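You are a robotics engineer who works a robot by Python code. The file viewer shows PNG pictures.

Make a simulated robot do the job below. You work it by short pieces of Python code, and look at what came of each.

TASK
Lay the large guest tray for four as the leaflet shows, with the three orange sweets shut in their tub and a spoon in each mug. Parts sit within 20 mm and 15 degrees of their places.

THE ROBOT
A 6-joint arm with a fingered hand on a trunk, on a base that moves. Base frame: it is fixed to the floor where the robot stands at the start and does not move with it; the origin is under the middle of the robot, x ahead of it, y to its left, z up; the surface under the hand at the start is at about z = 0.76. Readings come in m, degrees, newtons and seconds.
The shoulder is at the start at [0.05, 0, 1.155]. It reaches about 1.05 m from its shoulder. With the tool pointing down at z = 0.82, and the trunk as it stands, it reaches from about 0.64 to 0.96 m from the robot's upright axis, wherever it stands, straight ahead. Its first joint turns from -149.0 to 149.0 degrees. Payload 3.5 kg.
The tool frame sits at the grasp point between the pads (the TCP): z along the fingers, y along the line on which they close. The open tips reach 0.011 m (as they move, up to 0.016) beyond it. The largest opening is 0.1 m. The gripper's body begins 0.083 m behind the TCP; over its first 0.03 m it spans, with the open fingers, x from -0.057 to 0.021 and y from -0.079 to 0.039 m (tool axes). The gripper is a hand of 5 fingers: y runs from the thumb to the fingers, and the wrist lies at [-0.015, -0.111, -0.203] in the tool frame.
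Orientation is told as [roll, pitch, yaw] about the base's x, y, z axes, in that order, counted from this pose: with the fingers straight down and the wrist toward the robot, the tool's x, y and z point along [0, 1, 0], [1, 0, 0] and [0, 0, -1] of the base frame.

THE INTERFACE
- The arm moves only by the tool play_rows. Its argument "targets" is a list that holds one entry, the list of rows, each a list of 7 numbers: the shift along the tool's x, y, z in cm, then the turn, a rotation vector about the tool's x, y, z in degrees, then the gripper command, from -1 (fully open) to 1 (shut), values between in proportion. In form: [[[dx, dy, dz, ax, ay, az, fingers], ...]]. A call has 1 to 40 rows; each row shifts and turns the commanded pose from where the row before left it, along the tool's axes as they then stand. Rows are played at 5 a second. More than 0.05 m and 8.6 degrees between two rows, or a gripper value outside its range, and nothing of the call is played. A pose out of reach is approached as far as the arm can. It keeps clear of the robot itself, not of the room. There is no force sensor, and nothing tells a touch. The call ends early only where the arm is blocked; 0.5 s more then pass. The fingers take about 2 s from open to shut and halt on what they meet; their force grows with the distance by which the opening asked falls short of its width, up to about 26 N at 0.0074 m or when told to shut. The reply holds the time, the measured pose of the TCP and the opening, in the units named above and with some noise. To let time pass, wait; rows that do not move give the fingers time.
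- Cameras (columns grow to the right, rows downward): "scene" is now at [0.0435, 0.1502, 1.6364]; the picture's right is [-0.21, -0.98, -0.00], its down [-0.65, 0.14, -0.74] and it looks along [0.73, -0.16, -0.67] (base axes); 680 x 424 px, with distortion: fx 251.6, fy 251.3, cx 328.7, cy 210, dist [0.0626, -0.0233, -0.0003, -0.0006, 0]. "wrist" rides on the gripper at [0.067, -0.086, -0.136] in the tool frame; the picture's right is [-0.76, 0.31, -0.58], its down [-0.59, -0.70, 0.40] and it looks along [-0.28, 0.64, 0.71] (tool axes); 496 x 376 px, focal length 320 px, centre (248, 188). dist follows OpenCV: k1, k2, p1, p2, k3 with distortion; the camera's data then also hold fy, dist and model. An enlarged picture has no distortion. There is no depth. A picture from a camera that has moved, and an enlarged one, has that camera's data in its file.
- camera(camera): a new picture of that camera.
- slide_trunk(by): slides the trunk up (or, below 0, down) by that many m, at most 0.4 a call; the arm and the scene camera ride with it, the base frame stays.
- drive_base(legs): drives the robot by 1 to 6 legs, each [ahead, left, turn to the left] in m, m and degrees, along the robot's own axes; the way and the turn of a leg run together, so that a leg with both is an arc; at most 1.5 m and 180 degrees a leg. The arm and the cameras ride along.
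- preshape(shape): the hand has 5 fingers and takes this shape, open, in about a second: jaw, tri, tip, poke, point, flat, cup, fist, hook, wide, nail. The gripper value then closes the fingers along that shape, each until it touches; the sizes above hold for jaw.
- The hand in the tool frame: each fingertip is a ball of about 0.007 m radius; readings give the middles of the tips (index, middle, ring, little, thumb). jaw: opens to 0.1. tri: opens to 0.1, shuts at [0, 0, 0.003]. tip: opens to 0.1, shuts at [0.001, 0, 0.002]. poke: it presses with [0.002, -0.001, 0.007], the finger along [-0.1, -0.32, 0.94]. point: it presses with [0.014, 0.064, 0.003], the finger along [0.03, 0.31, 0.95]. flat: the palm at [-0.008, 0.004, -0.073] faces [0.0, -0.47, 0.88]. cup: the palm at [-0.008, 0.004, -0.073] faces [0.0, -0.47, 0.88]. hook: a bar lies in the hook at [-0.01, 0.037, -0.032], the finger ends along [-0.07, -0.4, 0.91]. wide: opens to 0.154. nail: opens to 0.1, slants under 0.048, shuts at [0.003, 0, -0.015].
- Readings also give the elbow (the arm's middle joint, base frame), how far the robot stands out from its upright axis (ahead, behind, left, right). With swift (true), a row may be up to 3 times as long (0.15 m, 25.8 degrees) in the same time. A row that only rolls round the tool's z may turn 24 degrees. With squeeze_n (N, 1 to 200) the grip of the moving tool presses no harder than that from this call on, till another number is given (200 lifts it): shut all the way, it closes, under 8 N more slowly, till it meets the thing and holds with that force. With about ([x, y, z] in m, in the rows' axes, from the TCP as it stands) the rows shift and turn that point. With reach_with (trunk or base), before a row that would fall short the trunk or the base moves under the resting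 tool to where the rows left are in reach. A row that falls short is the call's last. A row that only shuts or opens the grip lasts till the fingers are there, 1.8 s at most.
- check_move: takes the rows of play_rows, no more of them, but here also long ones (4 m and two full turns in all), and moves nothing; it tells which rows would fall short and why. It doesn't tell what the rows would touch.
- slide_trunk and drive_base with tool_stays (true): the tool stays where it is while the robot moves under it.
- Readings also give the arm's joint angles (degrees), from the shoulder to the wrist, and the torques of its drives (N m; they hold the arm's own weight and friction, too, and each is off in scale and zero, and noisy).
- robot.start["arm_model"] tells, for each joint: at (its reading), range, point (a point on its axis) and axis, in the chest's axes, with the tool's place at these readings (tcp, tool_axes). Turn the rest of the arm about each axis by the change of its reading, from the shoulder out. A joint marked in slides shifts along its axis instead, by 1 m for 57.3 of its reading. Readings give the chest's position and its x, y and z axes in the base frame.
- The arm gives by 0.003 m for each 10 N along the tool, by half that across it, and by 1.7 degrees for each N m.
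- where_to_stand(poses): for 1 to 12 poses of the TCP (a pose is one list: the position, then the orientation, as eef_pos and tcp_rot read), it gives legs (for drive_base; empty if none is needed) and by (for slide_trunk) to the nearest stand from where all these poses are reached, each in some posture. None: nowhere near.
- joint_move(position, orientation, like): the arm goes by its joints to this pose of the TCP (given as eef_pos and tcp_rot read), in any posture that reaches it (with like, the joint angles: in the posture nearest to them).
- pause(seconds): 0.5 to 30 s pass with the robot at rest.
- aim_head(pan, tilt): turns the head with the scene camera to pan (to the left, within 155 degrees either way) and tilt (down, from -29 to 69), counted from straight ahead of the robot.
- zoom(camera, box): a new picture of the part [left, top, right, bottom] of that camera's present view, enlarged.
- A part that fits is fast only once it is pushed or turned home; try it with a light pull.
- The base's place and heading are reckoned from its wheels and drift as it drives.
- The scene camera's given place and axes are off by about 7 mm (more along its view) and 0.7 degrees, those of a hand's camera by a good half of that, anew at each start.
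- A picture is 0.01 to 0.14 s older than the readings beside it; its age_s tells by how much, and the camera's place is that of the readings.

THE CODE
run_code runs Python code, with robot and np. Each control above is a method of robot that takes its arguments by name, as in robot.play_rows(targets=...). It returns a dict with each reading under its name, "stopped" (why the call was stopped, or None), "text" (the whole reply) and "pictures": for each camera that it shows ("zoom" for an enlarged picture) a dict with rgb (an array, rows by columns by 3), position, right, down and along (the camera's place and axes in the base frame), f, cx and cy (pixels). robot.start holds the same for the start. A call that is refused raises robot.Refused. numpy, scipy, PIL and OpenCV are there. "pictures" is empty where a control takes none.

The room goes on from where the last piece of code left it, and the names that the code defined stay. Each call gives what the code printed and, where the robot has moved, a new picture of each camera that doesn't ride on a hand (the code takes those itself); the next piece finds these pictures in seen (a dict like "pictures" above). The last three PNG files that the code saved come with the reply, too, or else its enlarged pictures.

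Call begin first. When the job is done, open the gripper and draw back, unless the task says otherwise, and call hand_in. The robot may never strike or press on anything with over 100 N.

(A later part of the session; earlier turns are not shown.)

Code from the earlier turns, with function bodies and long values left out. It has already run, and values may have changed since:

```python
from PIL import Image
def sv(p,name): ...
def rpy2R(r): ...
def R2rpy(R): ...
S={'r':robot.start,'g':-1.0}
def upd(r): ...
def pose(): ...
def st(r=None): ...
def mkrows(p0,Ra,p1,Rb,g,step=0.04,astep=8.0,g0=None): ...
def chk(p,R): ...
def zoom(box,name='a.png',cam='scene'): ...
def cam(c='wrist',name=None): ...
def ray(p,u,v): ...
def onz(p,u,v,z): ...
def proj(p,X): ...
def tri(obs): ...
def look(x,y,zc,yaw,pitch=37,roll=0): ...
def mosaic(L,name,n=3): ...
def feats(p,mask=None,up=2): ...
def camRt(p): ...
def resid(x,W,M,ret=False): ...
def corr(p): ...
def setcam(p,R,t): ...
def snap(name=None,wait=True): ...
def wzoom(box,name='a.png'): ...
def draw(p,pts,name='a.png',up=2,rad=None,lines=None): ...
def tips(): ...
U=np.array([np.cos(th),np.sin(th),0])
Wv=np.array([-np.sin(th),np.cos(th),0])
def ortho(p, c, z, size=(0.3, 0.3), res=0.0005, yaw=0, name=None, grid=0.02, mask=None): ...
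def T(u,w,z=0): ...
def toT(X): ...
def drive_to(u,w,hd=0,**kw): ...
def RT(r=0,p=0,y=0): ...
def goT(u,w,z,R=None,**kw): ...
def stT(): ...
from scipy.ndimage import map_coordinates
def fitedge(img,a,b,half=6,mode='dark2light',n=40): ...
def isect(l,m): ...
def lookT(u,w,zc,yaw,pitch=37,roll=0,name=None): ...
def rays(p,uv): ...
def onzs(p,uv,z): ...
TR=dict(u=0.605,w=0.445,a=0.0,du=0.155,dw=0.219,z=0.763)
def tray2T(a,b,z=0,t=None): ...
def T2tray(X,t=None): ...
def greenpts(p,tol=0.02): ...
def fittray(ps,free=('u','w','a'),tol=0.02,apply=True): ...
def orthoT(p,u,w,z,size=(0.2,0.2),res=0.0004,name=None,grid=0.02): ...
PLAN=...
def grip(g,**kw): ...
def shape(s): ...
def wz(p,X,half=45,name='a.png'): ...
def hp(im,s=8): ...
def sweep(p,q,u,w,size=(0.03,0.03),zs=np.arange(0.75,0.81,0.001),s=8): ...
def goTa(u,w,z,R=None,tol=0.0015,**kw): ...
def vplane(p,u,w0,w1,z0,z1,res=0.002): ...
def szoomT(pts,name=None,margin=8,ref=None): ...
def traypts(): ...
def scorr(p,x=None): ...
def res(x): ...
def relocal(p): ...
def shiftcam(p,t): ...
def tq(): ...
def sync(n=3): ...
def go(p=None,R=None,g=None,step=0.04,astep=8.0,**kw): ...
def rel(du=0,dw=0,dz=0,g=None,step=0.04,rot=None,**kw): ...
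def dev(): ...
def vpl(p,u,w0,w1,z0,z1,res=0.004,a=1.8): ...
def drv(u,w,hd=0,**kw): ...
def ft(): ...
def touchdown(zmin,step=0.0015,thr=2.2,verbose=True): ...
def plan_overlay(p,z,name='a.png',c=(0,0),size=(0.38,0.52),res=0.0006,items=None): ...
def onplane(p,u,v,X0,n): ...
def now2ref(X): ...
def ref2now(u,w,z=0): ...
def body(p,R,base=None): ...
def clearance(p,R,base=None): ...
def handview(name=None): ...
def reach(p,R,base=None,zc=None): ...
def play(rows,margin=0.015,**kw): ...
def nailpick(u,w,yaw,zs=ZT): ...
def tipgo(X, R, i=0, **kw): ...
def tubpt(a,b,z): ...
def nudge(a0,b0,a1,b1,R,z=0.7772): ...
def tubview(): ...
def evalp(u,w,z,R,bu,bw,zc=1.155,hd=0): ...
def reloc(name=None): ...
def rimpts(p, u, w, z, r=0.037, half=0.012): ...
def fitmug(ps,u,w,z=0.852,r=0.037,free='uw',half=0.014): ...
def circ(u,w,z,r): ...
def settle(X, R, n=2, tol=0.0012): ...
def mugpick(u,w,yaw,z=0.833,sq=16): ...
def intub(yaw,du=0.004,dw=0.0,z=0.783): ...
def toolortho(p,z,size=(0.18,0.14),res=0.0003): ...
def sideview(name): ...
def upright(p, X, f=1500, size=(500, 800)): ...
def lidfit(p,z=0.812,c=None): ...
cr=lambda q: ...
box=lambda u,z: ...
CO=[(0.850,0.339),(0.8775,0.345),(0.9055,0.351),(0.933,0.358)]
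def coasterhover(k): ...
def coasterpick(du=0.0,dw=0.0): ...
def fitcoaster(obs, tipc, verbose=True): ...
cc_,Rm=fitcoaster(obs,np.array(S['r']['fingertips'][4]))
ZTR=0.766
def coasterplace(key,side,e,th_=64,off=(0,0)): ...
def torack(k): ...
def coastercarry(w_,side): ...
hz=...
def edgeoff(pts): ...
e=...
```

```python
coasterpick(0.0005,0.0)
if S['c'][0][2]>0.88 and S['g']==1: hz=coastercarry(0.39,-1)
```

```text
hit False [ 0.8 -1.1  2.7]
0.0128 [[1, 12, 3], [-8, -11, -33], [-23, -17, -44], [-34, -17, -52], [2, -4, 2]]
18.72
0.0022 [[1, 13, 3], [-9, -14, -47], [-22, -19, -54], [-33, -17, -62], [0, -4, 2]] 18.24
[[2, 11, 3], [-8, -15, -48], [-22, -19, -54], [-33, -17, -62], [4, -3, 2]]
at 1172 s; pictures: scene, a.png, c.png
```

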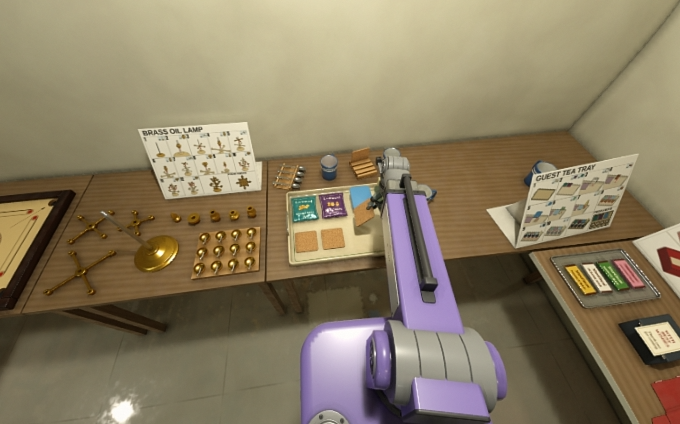

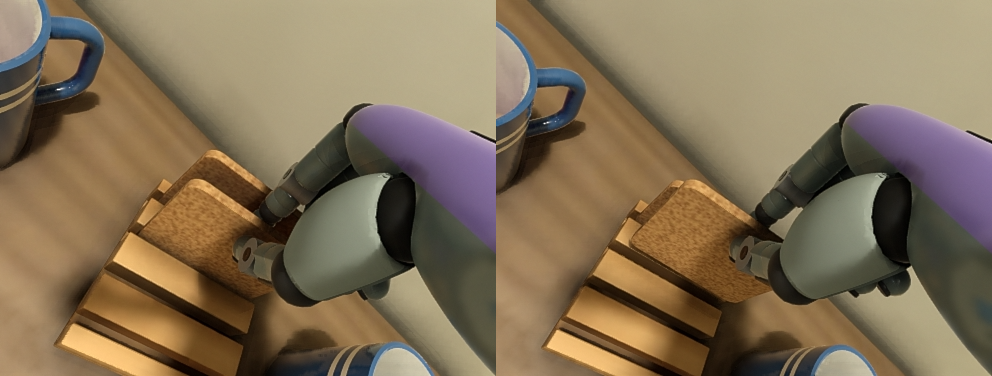

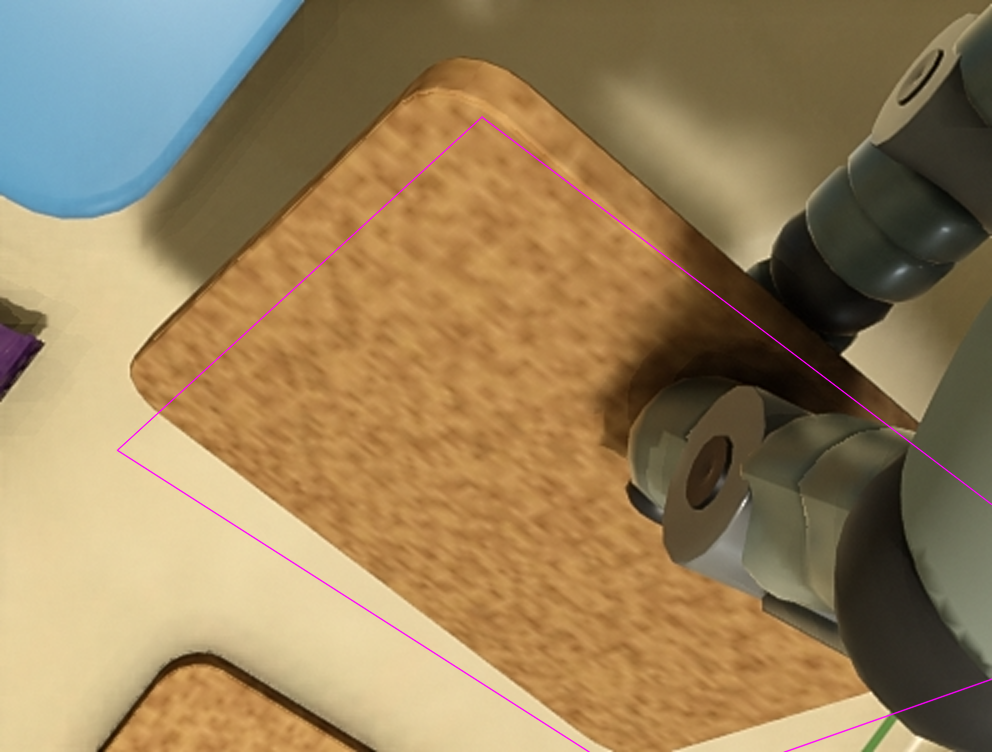

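```python
c3,Rm3=fitcoaster([(hz,u/2,v/2,e) for u,v,e in [(490,110,'t'),(660,245,'t'),(165,330,'l'),(390,112,'l'),(165,417,'b'),(580,735,'b'),(690,745,'r'),(850,697,'r')]],np.array(S['r']['fingertips'][4]))
e=c3+Rm3@np.array([0,0.006,0.0445]); print(e)
```

```text
centre [0.0056 0.0014 0.0345] rot [2.4367 0.2801 4.9048] size 0.08854319137283222 res [ 0.9 -1.  -0.4 -0.  -0.2  0.3  0.3  0.2 -0.4 -0.5  0.2  0.   0.4]
[0.0054 0.0054 0.0792]
at 1172 s; pictures: none, as the robot has not moved
```

```python
def coasterplace(key,side,c,Rm_,th_=66,off=(0,0)):
    e=c+Rm_@np.array([0,0.006,0.0445]); R0_=RT(0,th_,90*side+TR['a']); R=R0_@Rm_.T; a_,b_=PLAN[key]
    L=tray2T(a_+off[0],b_+off[1]-side*0.0445,ZTR); X=T(*L)-R@e
    go(X+T(0.02,0,0.05),R,step=0.018,astep=5); settle(X+[0,0,0.02],R,n=1); go(X+[0,0,0.0],step=0.004); print(dev(),tq()[1],ft())
    a=snap(); rel(dz=-0.002); print(tq()[1])
    play([[0,0,0,0,0.001,0,float(g)] for g in (0.85,0.8,0.75,0.7,0.65,0.6,0.55)]); b=snap(); print(S['r']['opening'],ft(),tq()[1])
    d=toT(R0_[:,1]);d[2]=0;d/=np.linalg.norm(d)
    rel(du=d[0]*0.033,dw=d[1]*0.033,dz=0.002,step=0.04); c=snap()
    rel(dz=0.02); rel(dz=0.05,du=0.01,step=0.02); mosaic([a,b,c],'c.png'); h=snap(); plan_overlay(h,ZTR+0.007,'b.png',c=PLAN[key],size=(0.18,0.22),res=0.0004)
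coasterplace('c3',-1,c3,Rm3,th_=67)
rel(dz=0.07,du=0.02,step=0.02); CO[3]=(0.9345,0.359); torack(3)
```

```text
[ 2.  -2.3  3.1] 11.02 [[2, 11, 3], [-8, -15, -48], [-22, -19, -54], [-33, -17, -62], [4, -3, 2]]
10.26
0.0226 [[0, 19, 4], [-9, -12, -33], [-24, -17, -42], [-33, -16, -49], [0, -19, 3]] 10.7
0.0151 [[2, 15, 3], [-8, -11, -32], [-24, -17, -42], [-34, -16, -48], [0, -16, 3]]
[ 2.  -0.9  0.1]
at 1199 s; pictures: scene, c.png, b.png, a.png
```

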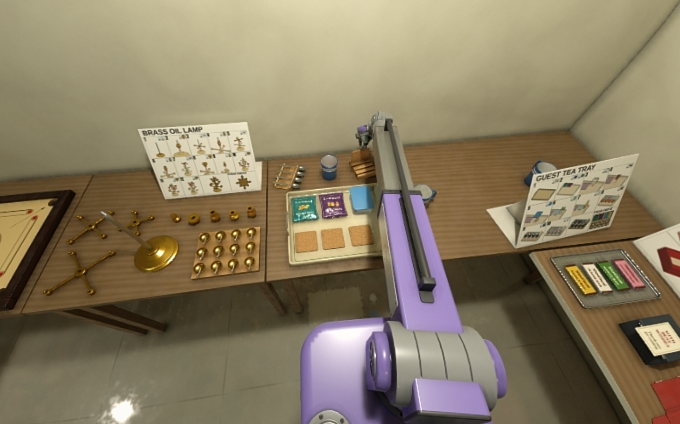

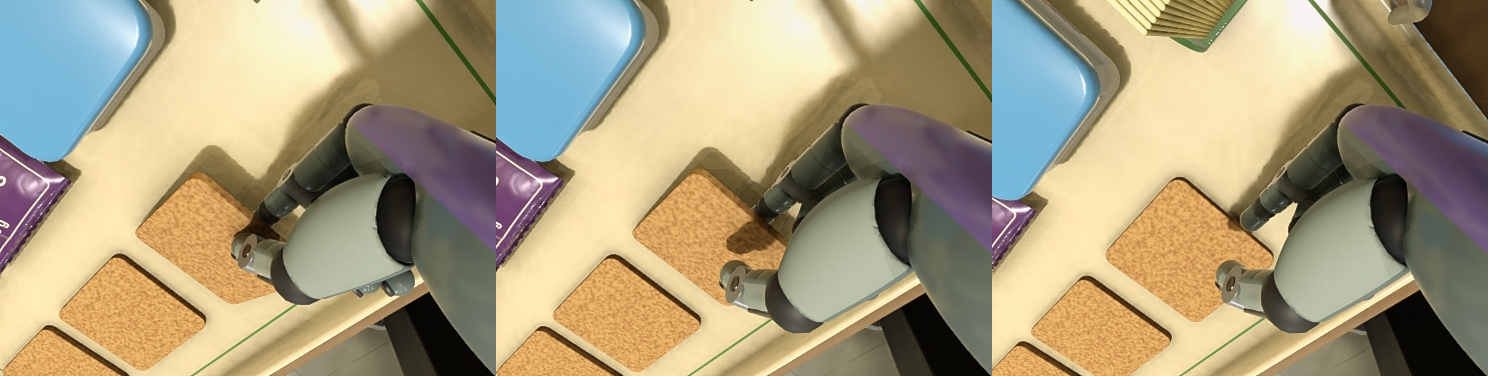

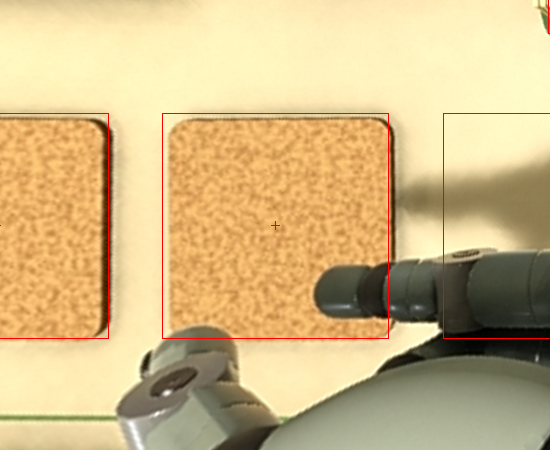

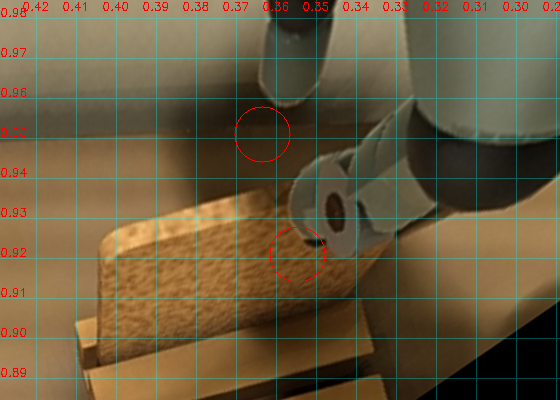

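```python
coasterpick(-0.002,0.0)
if S['c'][0][2]>0.88 and S['g']==1:
    p=toT(S['c'][0]); goT(p[0]-0.02,p[1],0.97,step=0.015); goT(0.70,0.38,0.97,RT(0,0,50),step=0.02,astep=6)
    goT(0.60,0.36,0.96,RT(0,10,93),step=0.02,astep=6); goT(0.545,0.36,0.91,RT(0,40,93),step=0.02,astep=5)
    h=snap(); hz=wzoom([110,160,300,304],'c.png'); print(ft()); draw(hz,None,'c.png',2)
```

```text
hit False [ 1.2 -0.9  0.3]
0.0013 [[2, 7, 2], [-10, -13, -37], [-23, -19, -48], [-31, -18, -57], [1, -7, 2]]
19.83
0.0001 [[2, 7, 2], [-8, -15, -48], [-23, -20, -55], [-31, -17, -62], [0, -7, 3]] 19.08
[[3, 8, 2], [-8, -15, -50], [-23, -20, -55], [-31, -17, -62], [2, -7, 2]]
at 1219 s; pictures: scene, a.png, c.png
```

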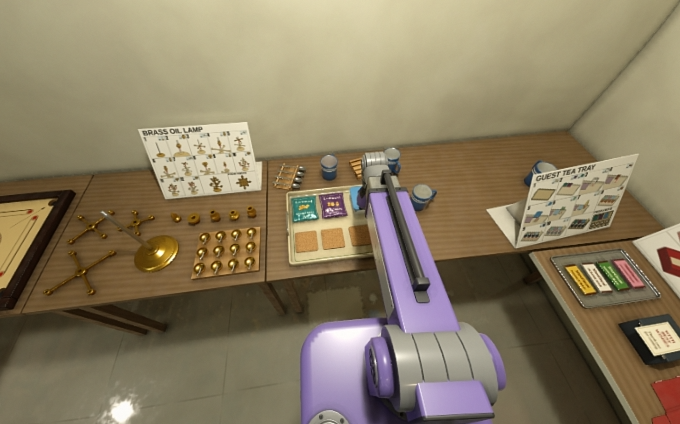

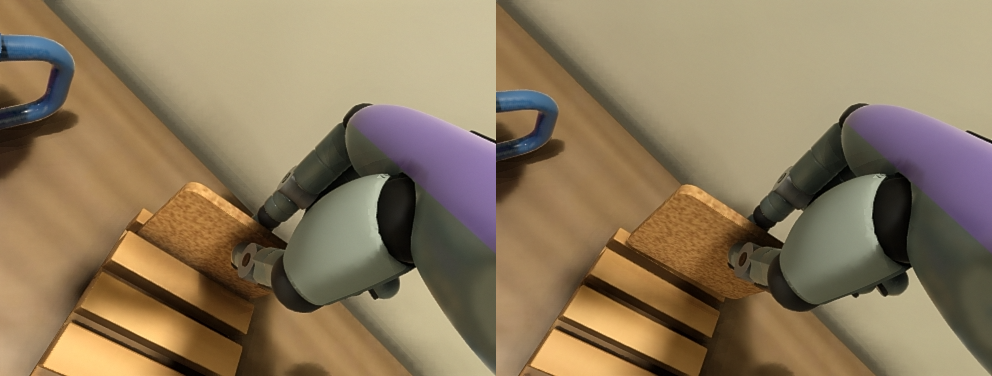

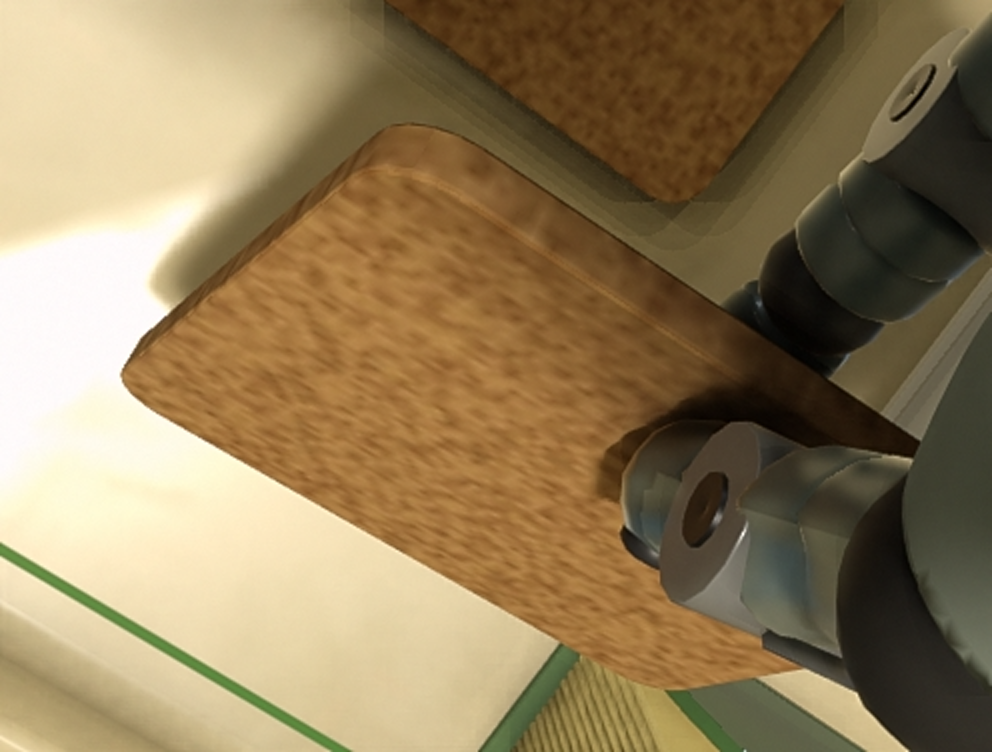

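```python
c4,Rm4=fitcoaster([(hz,u/2,v/2,e) for u,v,e in [(440,186,'t'),(700,352,'t'),(160,338,'l'),(335,188,'l'),(160,414,'b'),(600,667,'b'),(700,686,'r'),(795,670,'r')]],np.array(S['r']['fingertips'][4]))
e=c4+Rm4@np.array([0,0.006,0.0445])
for th_ in (60,62,64):
    R=RT(0,th_,93)@Rm4.T; print(th_,[round(float((R@(np.array(k)-e))[2]-0.008),4) for k in [(-0.008,0.033,-0.03),(-0.025,0.03,-0.035),(-0.045,0.025,-0.045),(-0.02,0.032,-0.078),(0,0.019,0.004)]])
coasterplace('c4',1,c4,Rm4,th_=61)
rel(dz=0.07,du=0.02,step=0.02); goT(0.64,0.30,1.0,RT(0,30,40)); goT(0.66,0.02,1.02,RT(0,15,-20)); q=reloc(); plan_overlay(q,ZTR+0.007,'a.png');
```

```text
centre [0.0032 0.0011 0.0319] rot [-4.3527  0.1399 -2.8967] size 0.08878072394228056 res [ 0.7 -0.7 -0.2 -0.  -0.2  0.3  0.2  0.  -0.2 -0.2 -0.4  0.  -0.3]
60 [0.0181, 0.0237, 0.0335, 0.0403, 0.0156]
62 [0.0144, 0.0199, 0.0294, 0.0351, 0.0132]
64 [0.0107, 0.0161, 0.0254, 0.0299, 0.0108]
[0.4 2.6 0.4] 10.36 [[1, 8, 2], [-8, -15, -50], [-23, -20, -55], [-31, -17, -62], [2, -7, 2]]
10.4
0.0259 [[1, 18, 3], [-9, -11, -32], [-25, -16, -41], [-33, -16, -50], [0, -19, 3]] 10.79
{'u': 0.5942, 'w': 0.4735, 'a': 3.0077, 'du': 0.1539, 'dw': 0.2191, 'z': 0.7681} far/near/left/right [ 114 1488  463  359] med 0.00079
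at 1244 s; pictures: scene, c.png, b.png, a.png
```

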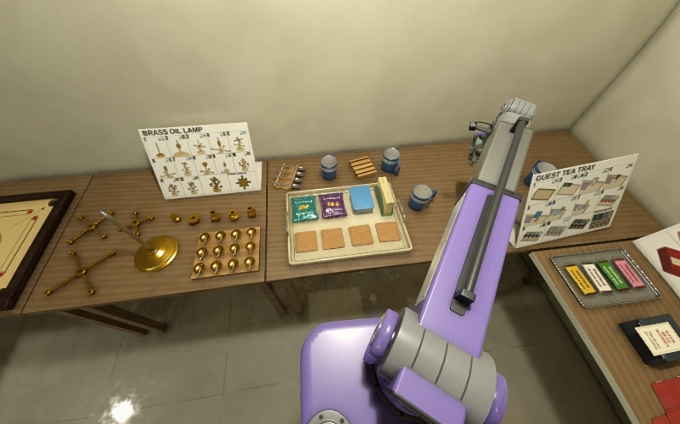

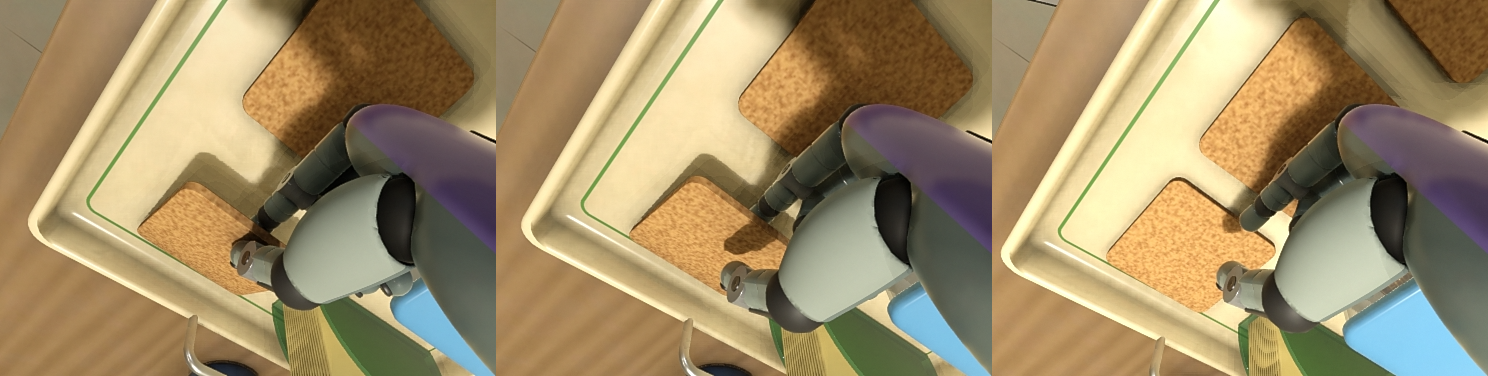

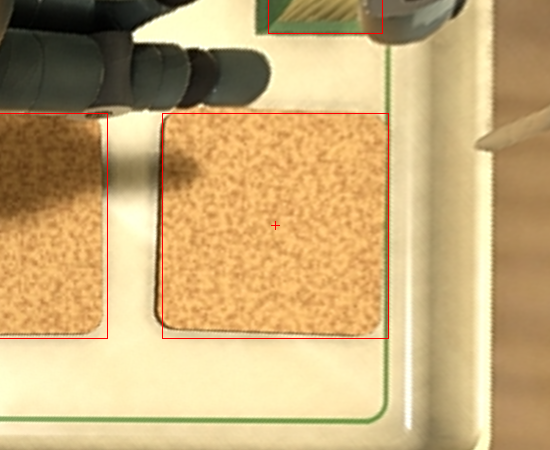

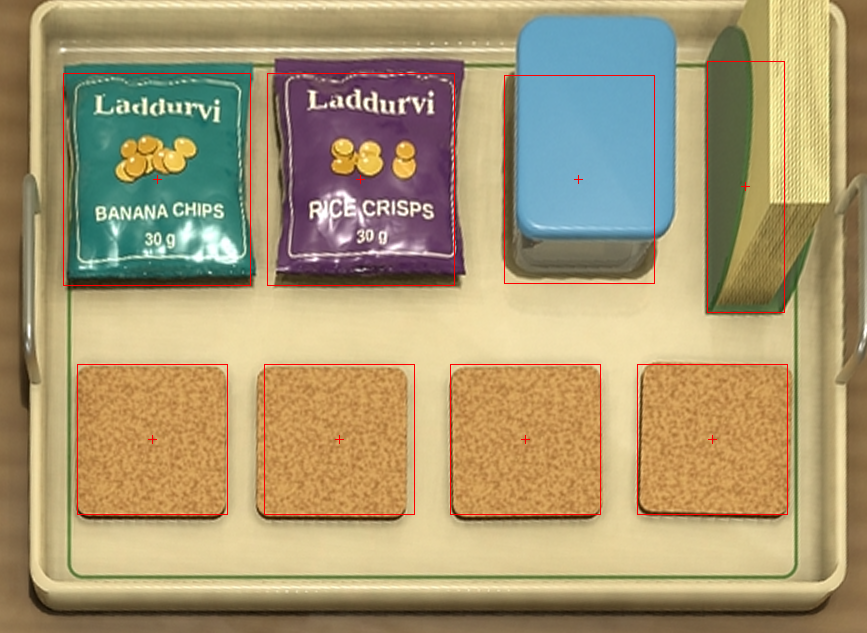

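```python
shape('jaw'); goT(0.66,0.10,1.02,RT(0,25,-20)); drv(-0.07,0.42); goT(0.60,0.05,1.02,RT(0,25,-20)); q=reloc()
def handledir(p,u,w,z=0.843):
    im=p['rgb'].astype(float);sc=(im[...,2]-im[...,0])/(im.sum(2)+40);an=np.arange(-180,180,1.0);v=[]
    for a in np.radians(an):
        uv=proj(p,T(u,w,z)+np.outer(np.arange(0.052,0.064,0.001),U*np.cos(a)+Wv*np.sin(a)))
        v.append(np.mean(map_coordinates(sc,[uv[:,1],uv[:,0]],order=1)>0.08))
    v=np.array(v);sm=np.convolve(np.r_[v[-8:],v,v[:8]],np.ones(9),'same')[8:-8];k=np.argmax(sm);d=(an-an[k]+180)%360-180;m=abs(d)<14
    return float(an[k]+(d[m]*v[m]).sum()/v[m].sum())
def muglook(u,w,yaw,zc=1.12,z=0.855):
    h=lookT(u,w,zc,yaw,37); m=fitmug([h],u,w,z,0.0376,half=0.02); hd=handledir(h,m[0],m[1],z-0.012); print('handle',hd)
    a=np.radians(hd); draw(h,None,'c.png',1,lines=[circ(*m),[T(m[0],m[1],z-0.012),T(m[0]+0.08*np.cos(a),m[1]+0.08*np.sin(a),z-0.012)]]); return m[0],m[1],hd
g=ref2now(0.657,0.122); M1=muglook(g[0],g[1],-20)
```

```text
base T [-0.0744  0.4244] 0.7000000000000028 None
{'u': 0.5943, 'w': 0.4745, 'a': 3.0997, 'du': 0.1539, 'dw': 0.2191, 'z': 0.7681} far/near/left/right [ 126 1326  503  376] med 0.00073
mug [0.6616 0.1438 0.855  0.0376] [90] med 0.0005
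handle -79.5
at 1251 s; pictures: scene, c.png
```

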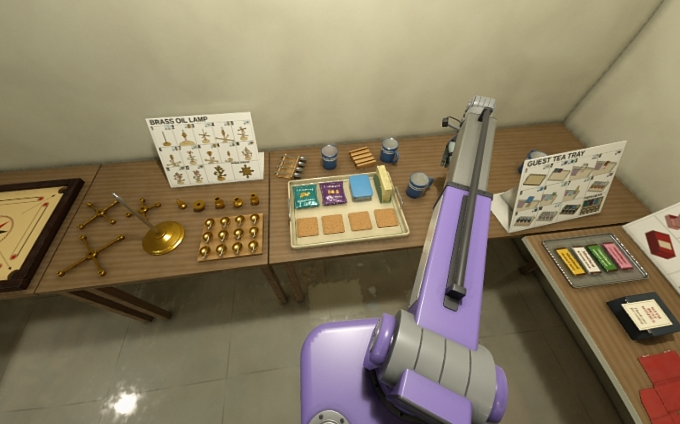

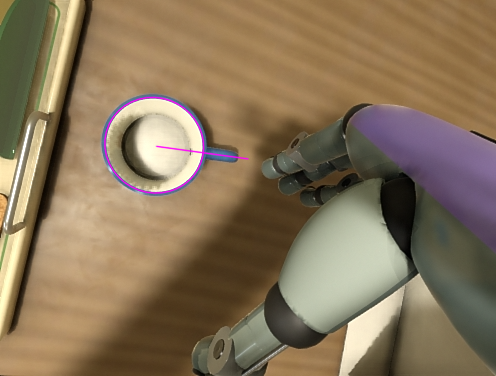

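```python
goT(M1[0],M1[1],0.94,RT(0,0,M1[2]+90)); mugpick(M1[0],M1[1],M1[2]+90)
```

```text
[-0.8  1.1 -0.6] 16.22
[0.3 2.1 0.1] 16.15
0.0779 [[6, 49, 2], [-11, 44, 5], [-28, 43, 1], [-42, 43, -16], [1, -43, 4]] [0.2 1.9 0.4] 15.83
0.0768 [[6, 51, 2], [-11, 44, 5], [-28, 43, 1], [-42, 43, -16], [0, -43, 4]] [-1.   1.7 -1.4] 17.51
at 1262 s; pictures: scene, a.png
```

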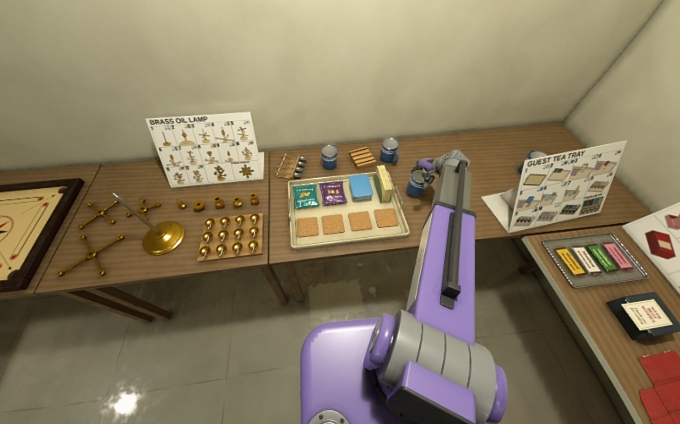

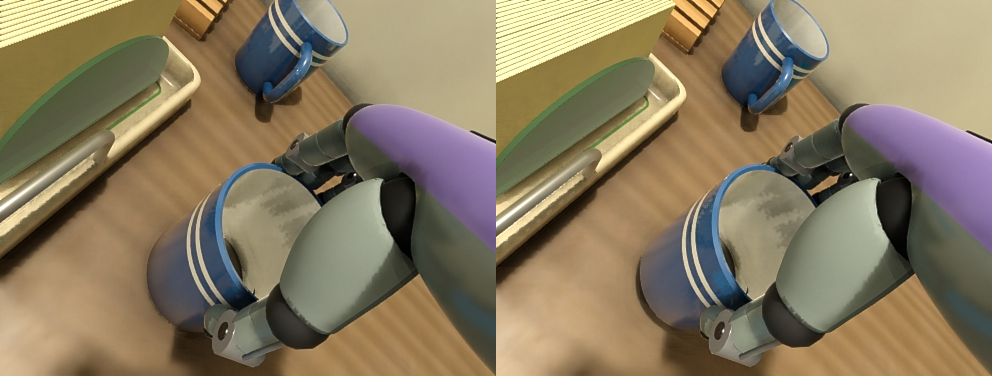

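```python
def mugplace(key,yaw,off=(0,0),zt=0.8455,gopen=-0.88):
    tg=tray2T(PLAN[key][0]+off[0],PLAN[key][1]+off[1]); R=RT(0,0,yaw); X=T(tg[0],tg[1])+R@np.array([0.003,0,0])
    go(X+[0,0,0.94],R,step=0.018,astep=5); go(X+[0,0,0.885],step=0.01); settle(X+[0,0,0.875],R,n=1)
    h=snap(); m=fitmug([h],tg[0],tg[1],pose()[0][2]+0.022,0.0376); d=np.clip(tg[:2]-m[:2],-0.006,0.006); print('trim',d)
    rel(du=d[0],dw=d[1]); p=toT(S['c'][0]); goT(p[0],p[1],zt+0.008,step=0.005); print(dev(),tq()[1])
    touchdown(zt-0.008,thr=2.4); rel(dz=0.001)
    play([[0,0,0,0,0.001,0,float(g)] for g in np.linspace(-0.45,gopen,6)]); upd(robot.pause(seconds=0.5)); print(S['r']['opening'],ft())
    a=snap('a.png'); rel(dz=0.045,step=0.008); rel(dz=0.05,step=0.025,squeeze_n=200)
rel(dz=0.075,step=0.012); goT(0.57,0.15,0.935,RT(0,0,-25),step=0.018,astep=5); goT(0.535,0.22,0.94,RT(0,0,-75),step=0.018,astep=5); print(S['r']['opening'])
mugplace('c4',TR['a']-90)
tg=tray2T(*PLAN['c4']); m=muglook(tg[0],tg[1],-30,1.14,0.867); print(T2tray(np.array(m[:2]))-PLAN['c4'],(m[2]-TR['a'])%360-180)
```

```text
0.077
mug [0.5237 0.3077 0.8988 0.0376] [39] med 0.00038
trim [ 0.006 -0.004]
[-0.8  0.6  1.4] 13.8
z 0.852 dev [-1.9 -0.1  1.7] dT2 0.2 dT6 0.1
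z 0.8505 dev [-1.2  0.9  1.7] dT2 0.4 dT6 -0.01
z 0.849 dev [-0.5  2.2  1. ] dT2 -0.4 dT6 0.01
z 0.8475 dev [-0.3  0.2  1.2] dT2 0.7 dT6 0.22
z 0.846 dev [-0.   1.3  2.2] dT2 2.7 dT6 0.29
0.0896 [[6, 50, 2], [-10, 53, 4], [-28, 50, 0], [-44, 48, -17], [0, -49, 3]]
mug [0.5376 0.2987 0.867  0.0376] [89] med 0.0005
handle 176.23076923076923
[ 0.0075 -0.0054] -6.86891662205403
at 1291 s; pictures: scene, a.png, c.png
```

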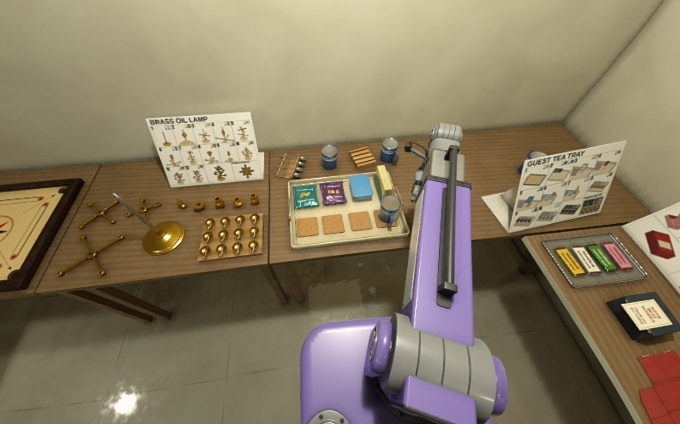

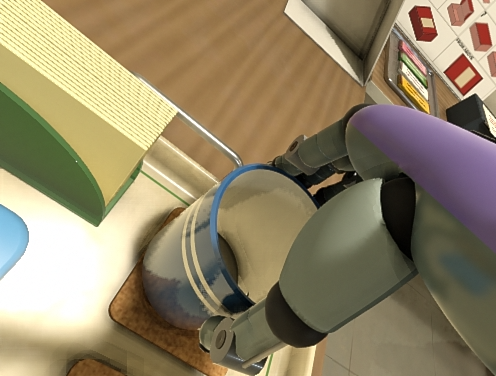

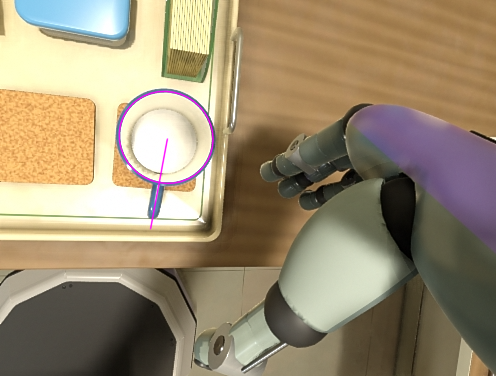

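```python
def mugfix(key,m,yaw_side=-90):
    tg=tray2T(*PLAN[key]); dy=((TR['a']+180-m[2])+180)%360-180
    R=RT(0,0,TR['a']+yaw_side-dy); X=T(m[0],m[1])+R@np.array([0.002,0,0])
    go(X+[0,0,0.95],R,g=-0.95); go(X+[0,0,0.90],step=0.02); settle(X+[0,0,0.885],R); go(X+[0,0,0.8455],step=0.006); print(dev(),tq()[1])
    grip(1,squeeze_n=16); print(S['r']['opening'],ft())
    rel(dz=0.007,step=0.003); R2=RT(0,0,TR['a']+yaw_side); X2=T(tg[0],tg[1])+R2@np.array([0.002,0,0])
    go(X2+[0,0,0.8525],R2,step=0.003,astep=2); touchdown(0.838,thr=2.4); rel(dz=0.001)
    play([[0,0,0,0,0.001,0,float(g)] for g in np.linspace(-0.45,-0.9,6)]); upd(robot.pause(seconds=0.5))
    rel(dz=0.045,step=0.008); rel(dz=0.05,step=0.025,squeeze_n=200)
def mugcheck(key,yaw=-30):
    tg=tray2T(*PLAN[key]); m=muglook(tg[0],tg[1],yaw,1.14,0.867); print(key,'off',T2tray(np.array(m[:2]))-PLAN[key],'yaw',(m[2]-TR['a'])%360-180); return m
mugfix('c4',m); m=mugcheck('c4')
```

```text
[-0.1  0.5  0.5] 11.59
0.0781 [[6, 51, 2], [-11, 43, 4], [-27, 44, 1], [-43, 44, -17], [0, -42, 3]]
z 0.851 dev [-2.1  2.2  1.6] dT2 0.1 dT6 -0.14
z 0.8495 dev [-2.5  1.7  2.6] dT2 0.1 dT6 -0.12
z 0.848 dev [-1.2  2.4  0.7] dT2 0.5 dT6 0.01
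z 0.8465 dev [-0.7  0.2  0.4] dT2 0.3 dT6 0.08
z 0.845 dev [-1.1  1.4  2.7] dT2 2.3 dT6 0.25
z 0.8435 dev [0.3 0.7 3.5] dT2 3.6 dT6 0.09
mug [0.5294 0.3053 0.867  0.0376] [90] med 0.0005
handle -176.77358490566039
c4 off [-0.0003  0.0016] yaw 0.12672924151635812
at 1314 s; pictures: scene, c.png
```

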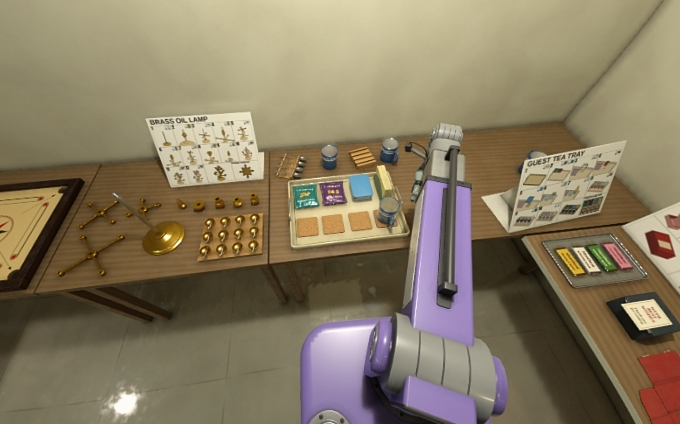

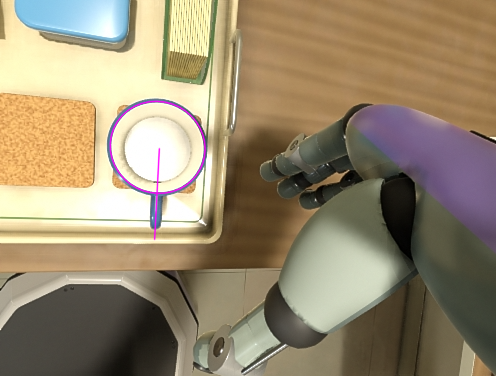

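```python
goT(0.58,0.25,1.0,RT(0,25,-20)); drv(0.10,0.40); goT(0.72,0.02,1.02,RT(0,25,-20)); q=reloc()
g=ref2now(0.875,0.497); M3=muglook(g[0],g[1],-20,1.13); a=np.array(Image.open('c.png'))
g=ref2now(0.878,0.19); M2=muglook(g[0],g[1],-50,1.13); mosaic([a,np.array(Image.open('c.png'))],'c.png',2)
```

```text
base T [0.103  0.3971] 0.9000000000000021 None
{'u': 0.594, 'w': 0.4781, 'a': 3.3839, 'du': 0.1539, 'dw': 0.2191, 'z': 0.7681} far/near/left/right [ 107 1331  487  241] med 0.00087
mug [0.8701 0.5248 0.855  0.0376] [90] med 0.00052
handle -19.42241379310345
mug [0.896  0.2272 0.855  0.0376] [89] med 0.00075
handle -156.98076923076923
at 1326 s; pictures: scene, c.png
```

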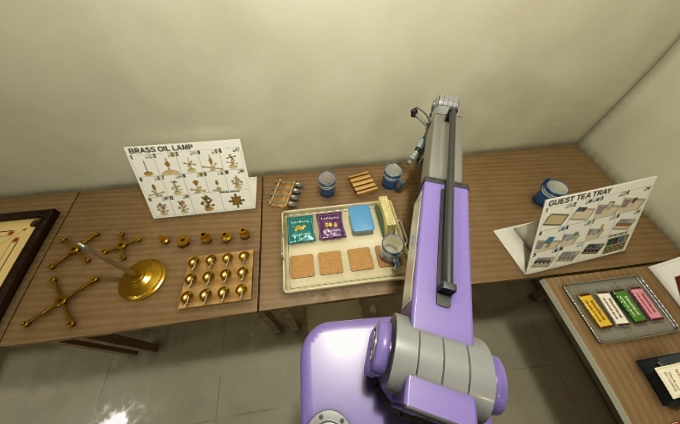

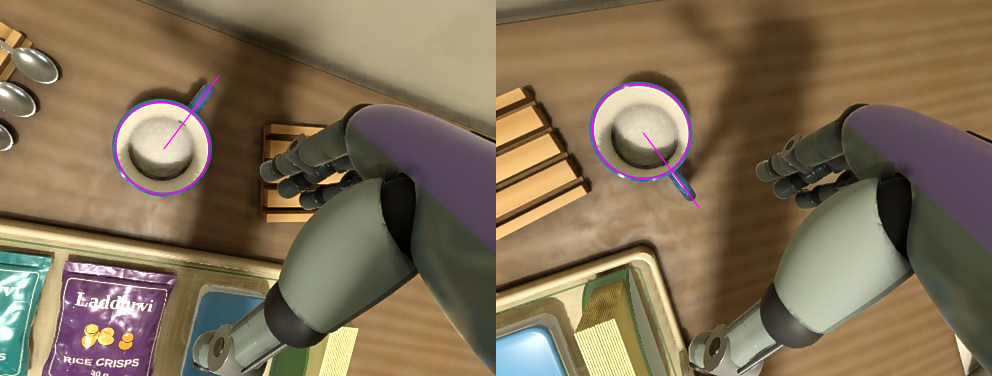

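```python
def mugplace(key,yaw,off=(0,0),zt=0.8455,gopen=-0.88):
    tg=tray2T(PLAN[key][0]+off[0],PLAN[key][1]+off[1]); R=RT(0,0,yaw); X=T(tg[0],tg[1])+R@np.array([0.002,0,0])
    go(X+[0,0,0.965],R,step=0.018,astep=5); go(X+[0,0,0.90],step=0.01); settle(X+[0,0,0.89],R,n=1)
    a=snap(); go(X+[0,0,zt+0.008],step=0.006); print(dev(),tq()[1])
    touchdown(zt-0.008,thr=2.4); rel(dz=0.001)
    play([[0,0,0,0,0.001,0,float(g)] for g in np.linspace(-0.45,gopen,6)]); upd(robot.pause(seconds=0.5)); print(S['r']['opening'],ft())
    b=snap(); mosaic([a,b],'a.png',2); rel(dz=0.045,step=0.008); rel(dz=0.05,step=0.025,squeeze_n=200)
goT(M2[0],M2[1],0.94,RT(0,0,M2[2]+90)); mugpick(M2[0],M2[1],M2[2]+90)
```

```text
[ 0.8  0.4 -0.8] 16.6
[ 0.2  1.4 -1.2] 15.64
0.0791 [[6, 52, 0], [-11, 45, 4], [-28, 44, 0], [-43, 44, -17], [0, -42, 3]] [ 0.9  1.  -0.1] 16.1
0.0797 [[7, 51, 0], [-10, 47, 3], [-28, 44, 1], [-43, 44, -17], [0, -41, 3]] [-0.8  1.7 -2.3] 18.32
at 1340 s; pictures: scene, a.png
```

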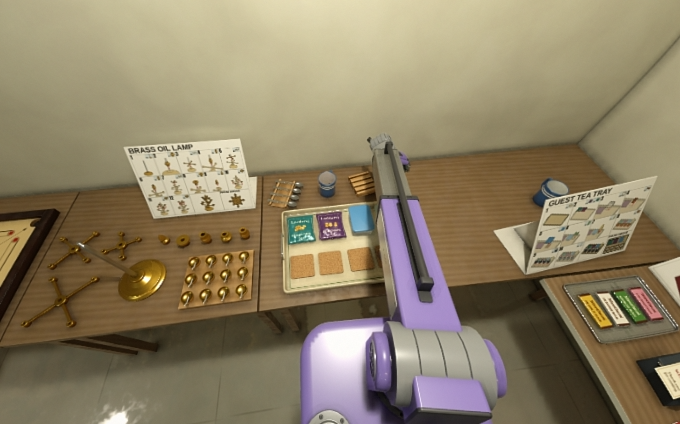

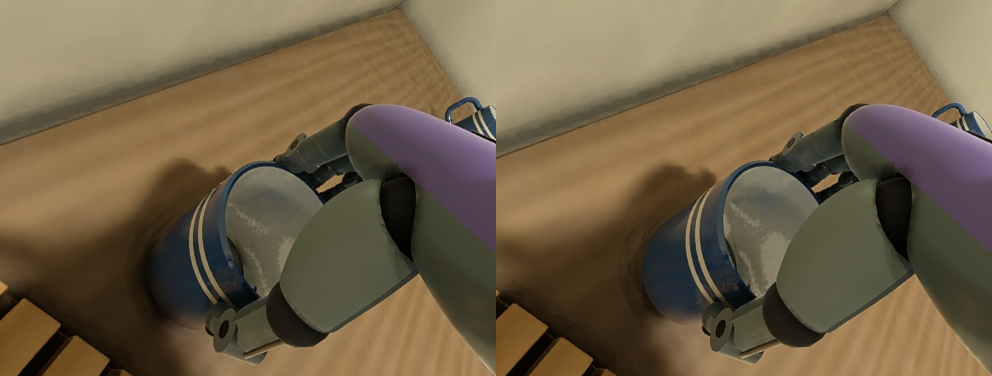

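```python
rel(dz=0.115,step=0.012); goT(0.80,0.03,0.97,RT(0,0,-80),step=0.02,astep=5); drv(-0.075,0.42); print(S['r']['opening']); q=reloc()
mugplace('c3',TR['a']-90); m=mugcheck('c3')
```

```text
base T [-0.0747  0.4233] 0.9000000000000021 None
0.0793
{'u': 0.5927, 'w': 0.4806, 'a': 3.593, 'du': 0.1539, 'dw': 0.2191, 'z': 0.7681} far/near/left/right [ 127 1311  489  237] med 0.00079
[ 0.8 -1.9  0.9] 13.45
z 0.852 dev [ 0.4 -1.2  1.2] dT2 0.8 dT6 -0.07
z 0.8505 dev [ 0.  -2.3  0.9] dT2 0.1 dT6 -0.02
z 0.849 dev [-0.8 -1.4  1.5] dT2 -0.0 dT6 -0.03
z 0.8475 dev [-0.4 -2.6  1.5] dT2 -1.0 dT6 0.05
z 0.846 dev [-0.2 -2.4  2. ] dT2 0.9 dT6 -0.08
z 0.8445 dev [-0.5 -2.2  3.3] dT2 3.1 dT6 0.14
0.0845 [[6, 56, -1], [-11, 54, 4], [-28, 54, 0], [-44, 51, -19], [0, -55, 3]]
mug [0.5225 0.4182 0.867  0.0376] [90] med 0.00049
handle -178.08
c3 off [-0.0004 -0.0031] yaw -1.6730384442388129
at 1373 s; pictures: scene, a.png, c.png
```

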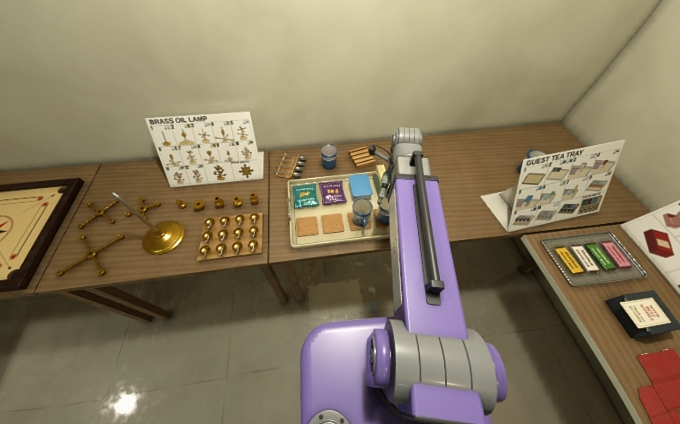

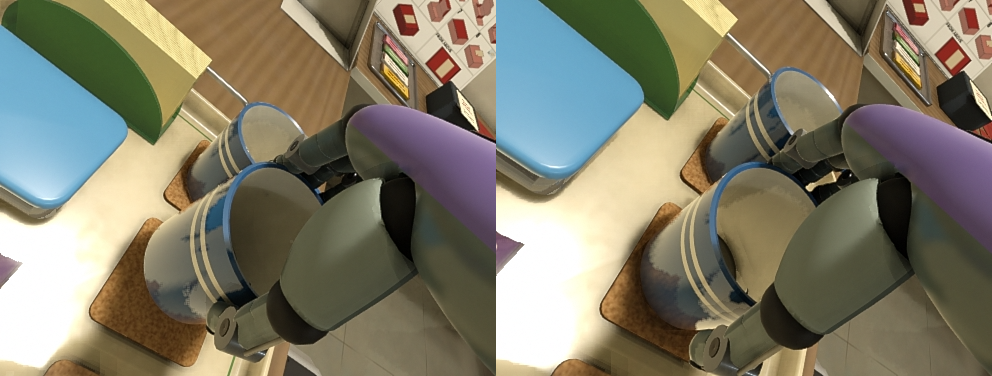

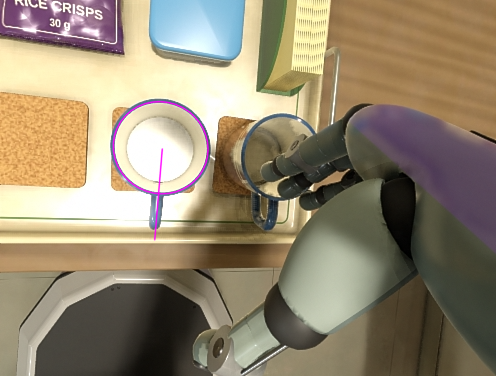

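```python
goT(0.58,0.30,1.0,RT(0,25,-20)); drv(0.09,0.42); goT(0.72,0.05,1.02,RT(0,25,-20)); q=reloc()
g=ref2now(0.875,0.497); M3=muglook(g[0],g[1],10,1.13)
goT(M3[0],M3[1],0.95,RT(0,0,M3[2]+90)); mugpick(M3[0],M3[1],M3[2]+90)
```

```text
base T [0.0946 0.4164] 1.2000000000000028 None
{'u': 0.5936, 'w': 0.4826, 'a': 3.8181, 'du': 0.1539, 'dw': 0.2191, 'z': 0.7681} far/near/left/right [ 107 1329  461  230] med 0.00086
mug [0.8699 0.5306 0.855  0.0376] [90] med 0.00049
handle -19.07207207207207
[ 0.3  0.6 -1.1] 16.99
[-0.7  2.1 -1.1] 16.67
0.067 [[6, 42, 3], [-12, 40, 4], [-28, 35, 0], [-43, 37, -13], [0, -47, 4]] [-0.8  1.7  0.9] 15.04
0.0668 [[6, 42, 3], [-10, 41, 4], [-28, 35, 0], [-43, 37, -13], [2, -46, 4]] [-0.3  1.3 -1.4] 18.03
at 1393 s; pictures: scene, c.png, a.png
```

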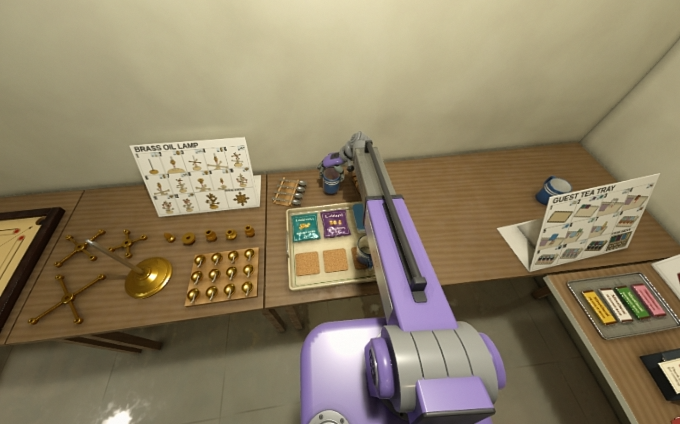

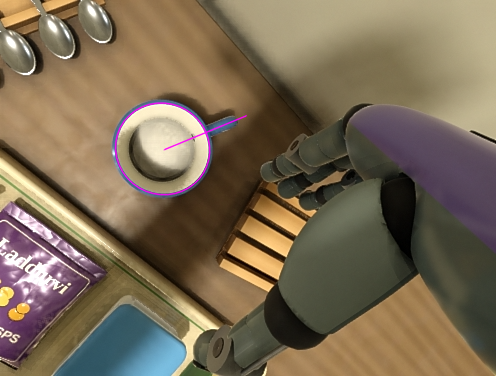

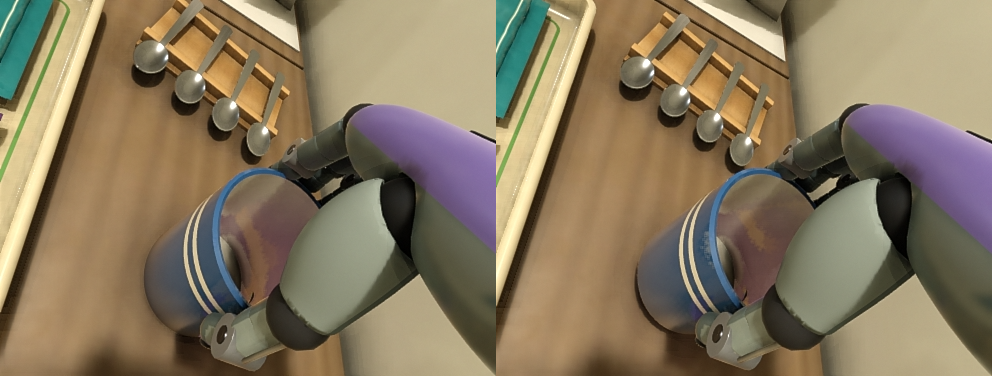

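```python
rel(dz=0.115,step=0.012); goT(0.83,0.40,0.97,RT(0,0,-5),step=0.02,astep=5); goT(0.80,0.03,0.97,RT(0,0,-80),step=0.02,astep=5); drv(-0.075,0.42); print(S['r']['opening']); q=reloc()
mugplace('c2',TR['a']-90,off=(0,0.0)); m=mugcheck('c2')
```

```text
base T [-0.0731  0.4265] 0.20000000000000284 None
0.0661
{'u': 0.5932, 'w': 0.4867, 'a': 4.074, 'du': 0.1539, 'dw': 0.2191, 'z': 0.7681} far/near/left/right [ 121 1296  500  228] med 0.0008
[ 0.1 -0.  -0.6] 14.14
z 0.852 dev [ 0.7 -0.1 -0.7] dT2 1.0 dT6 0.01
z 0.8505 dev [ 0.9 -0.6  0.3] dT2 0.1 dT6 0.01
z 0.849 dev [1.8 0.6 0.5] dT2 -0.1 dT6 0.05
z 0.8475 dev [1.4 0.4 1.6] dT2 2.2 dT6 -0.07
z 0.846 dev [ 0.  -0.9  2.5] dT2 3.0 dT6 0.04
0.0928 [[6, 53, 1], [-11, 54, 3], [-29, 54, 1], [-43, 52, -20], [0, -55, 2]]
mug [0.5154 0.5439 0.867  0.0376] [90] med 0.00049
handle 176.55
c2 off [0.0002 0.0057] yaw -7.5239641086510005
at 1435 s; pictures: scene, a.png, c.png
```

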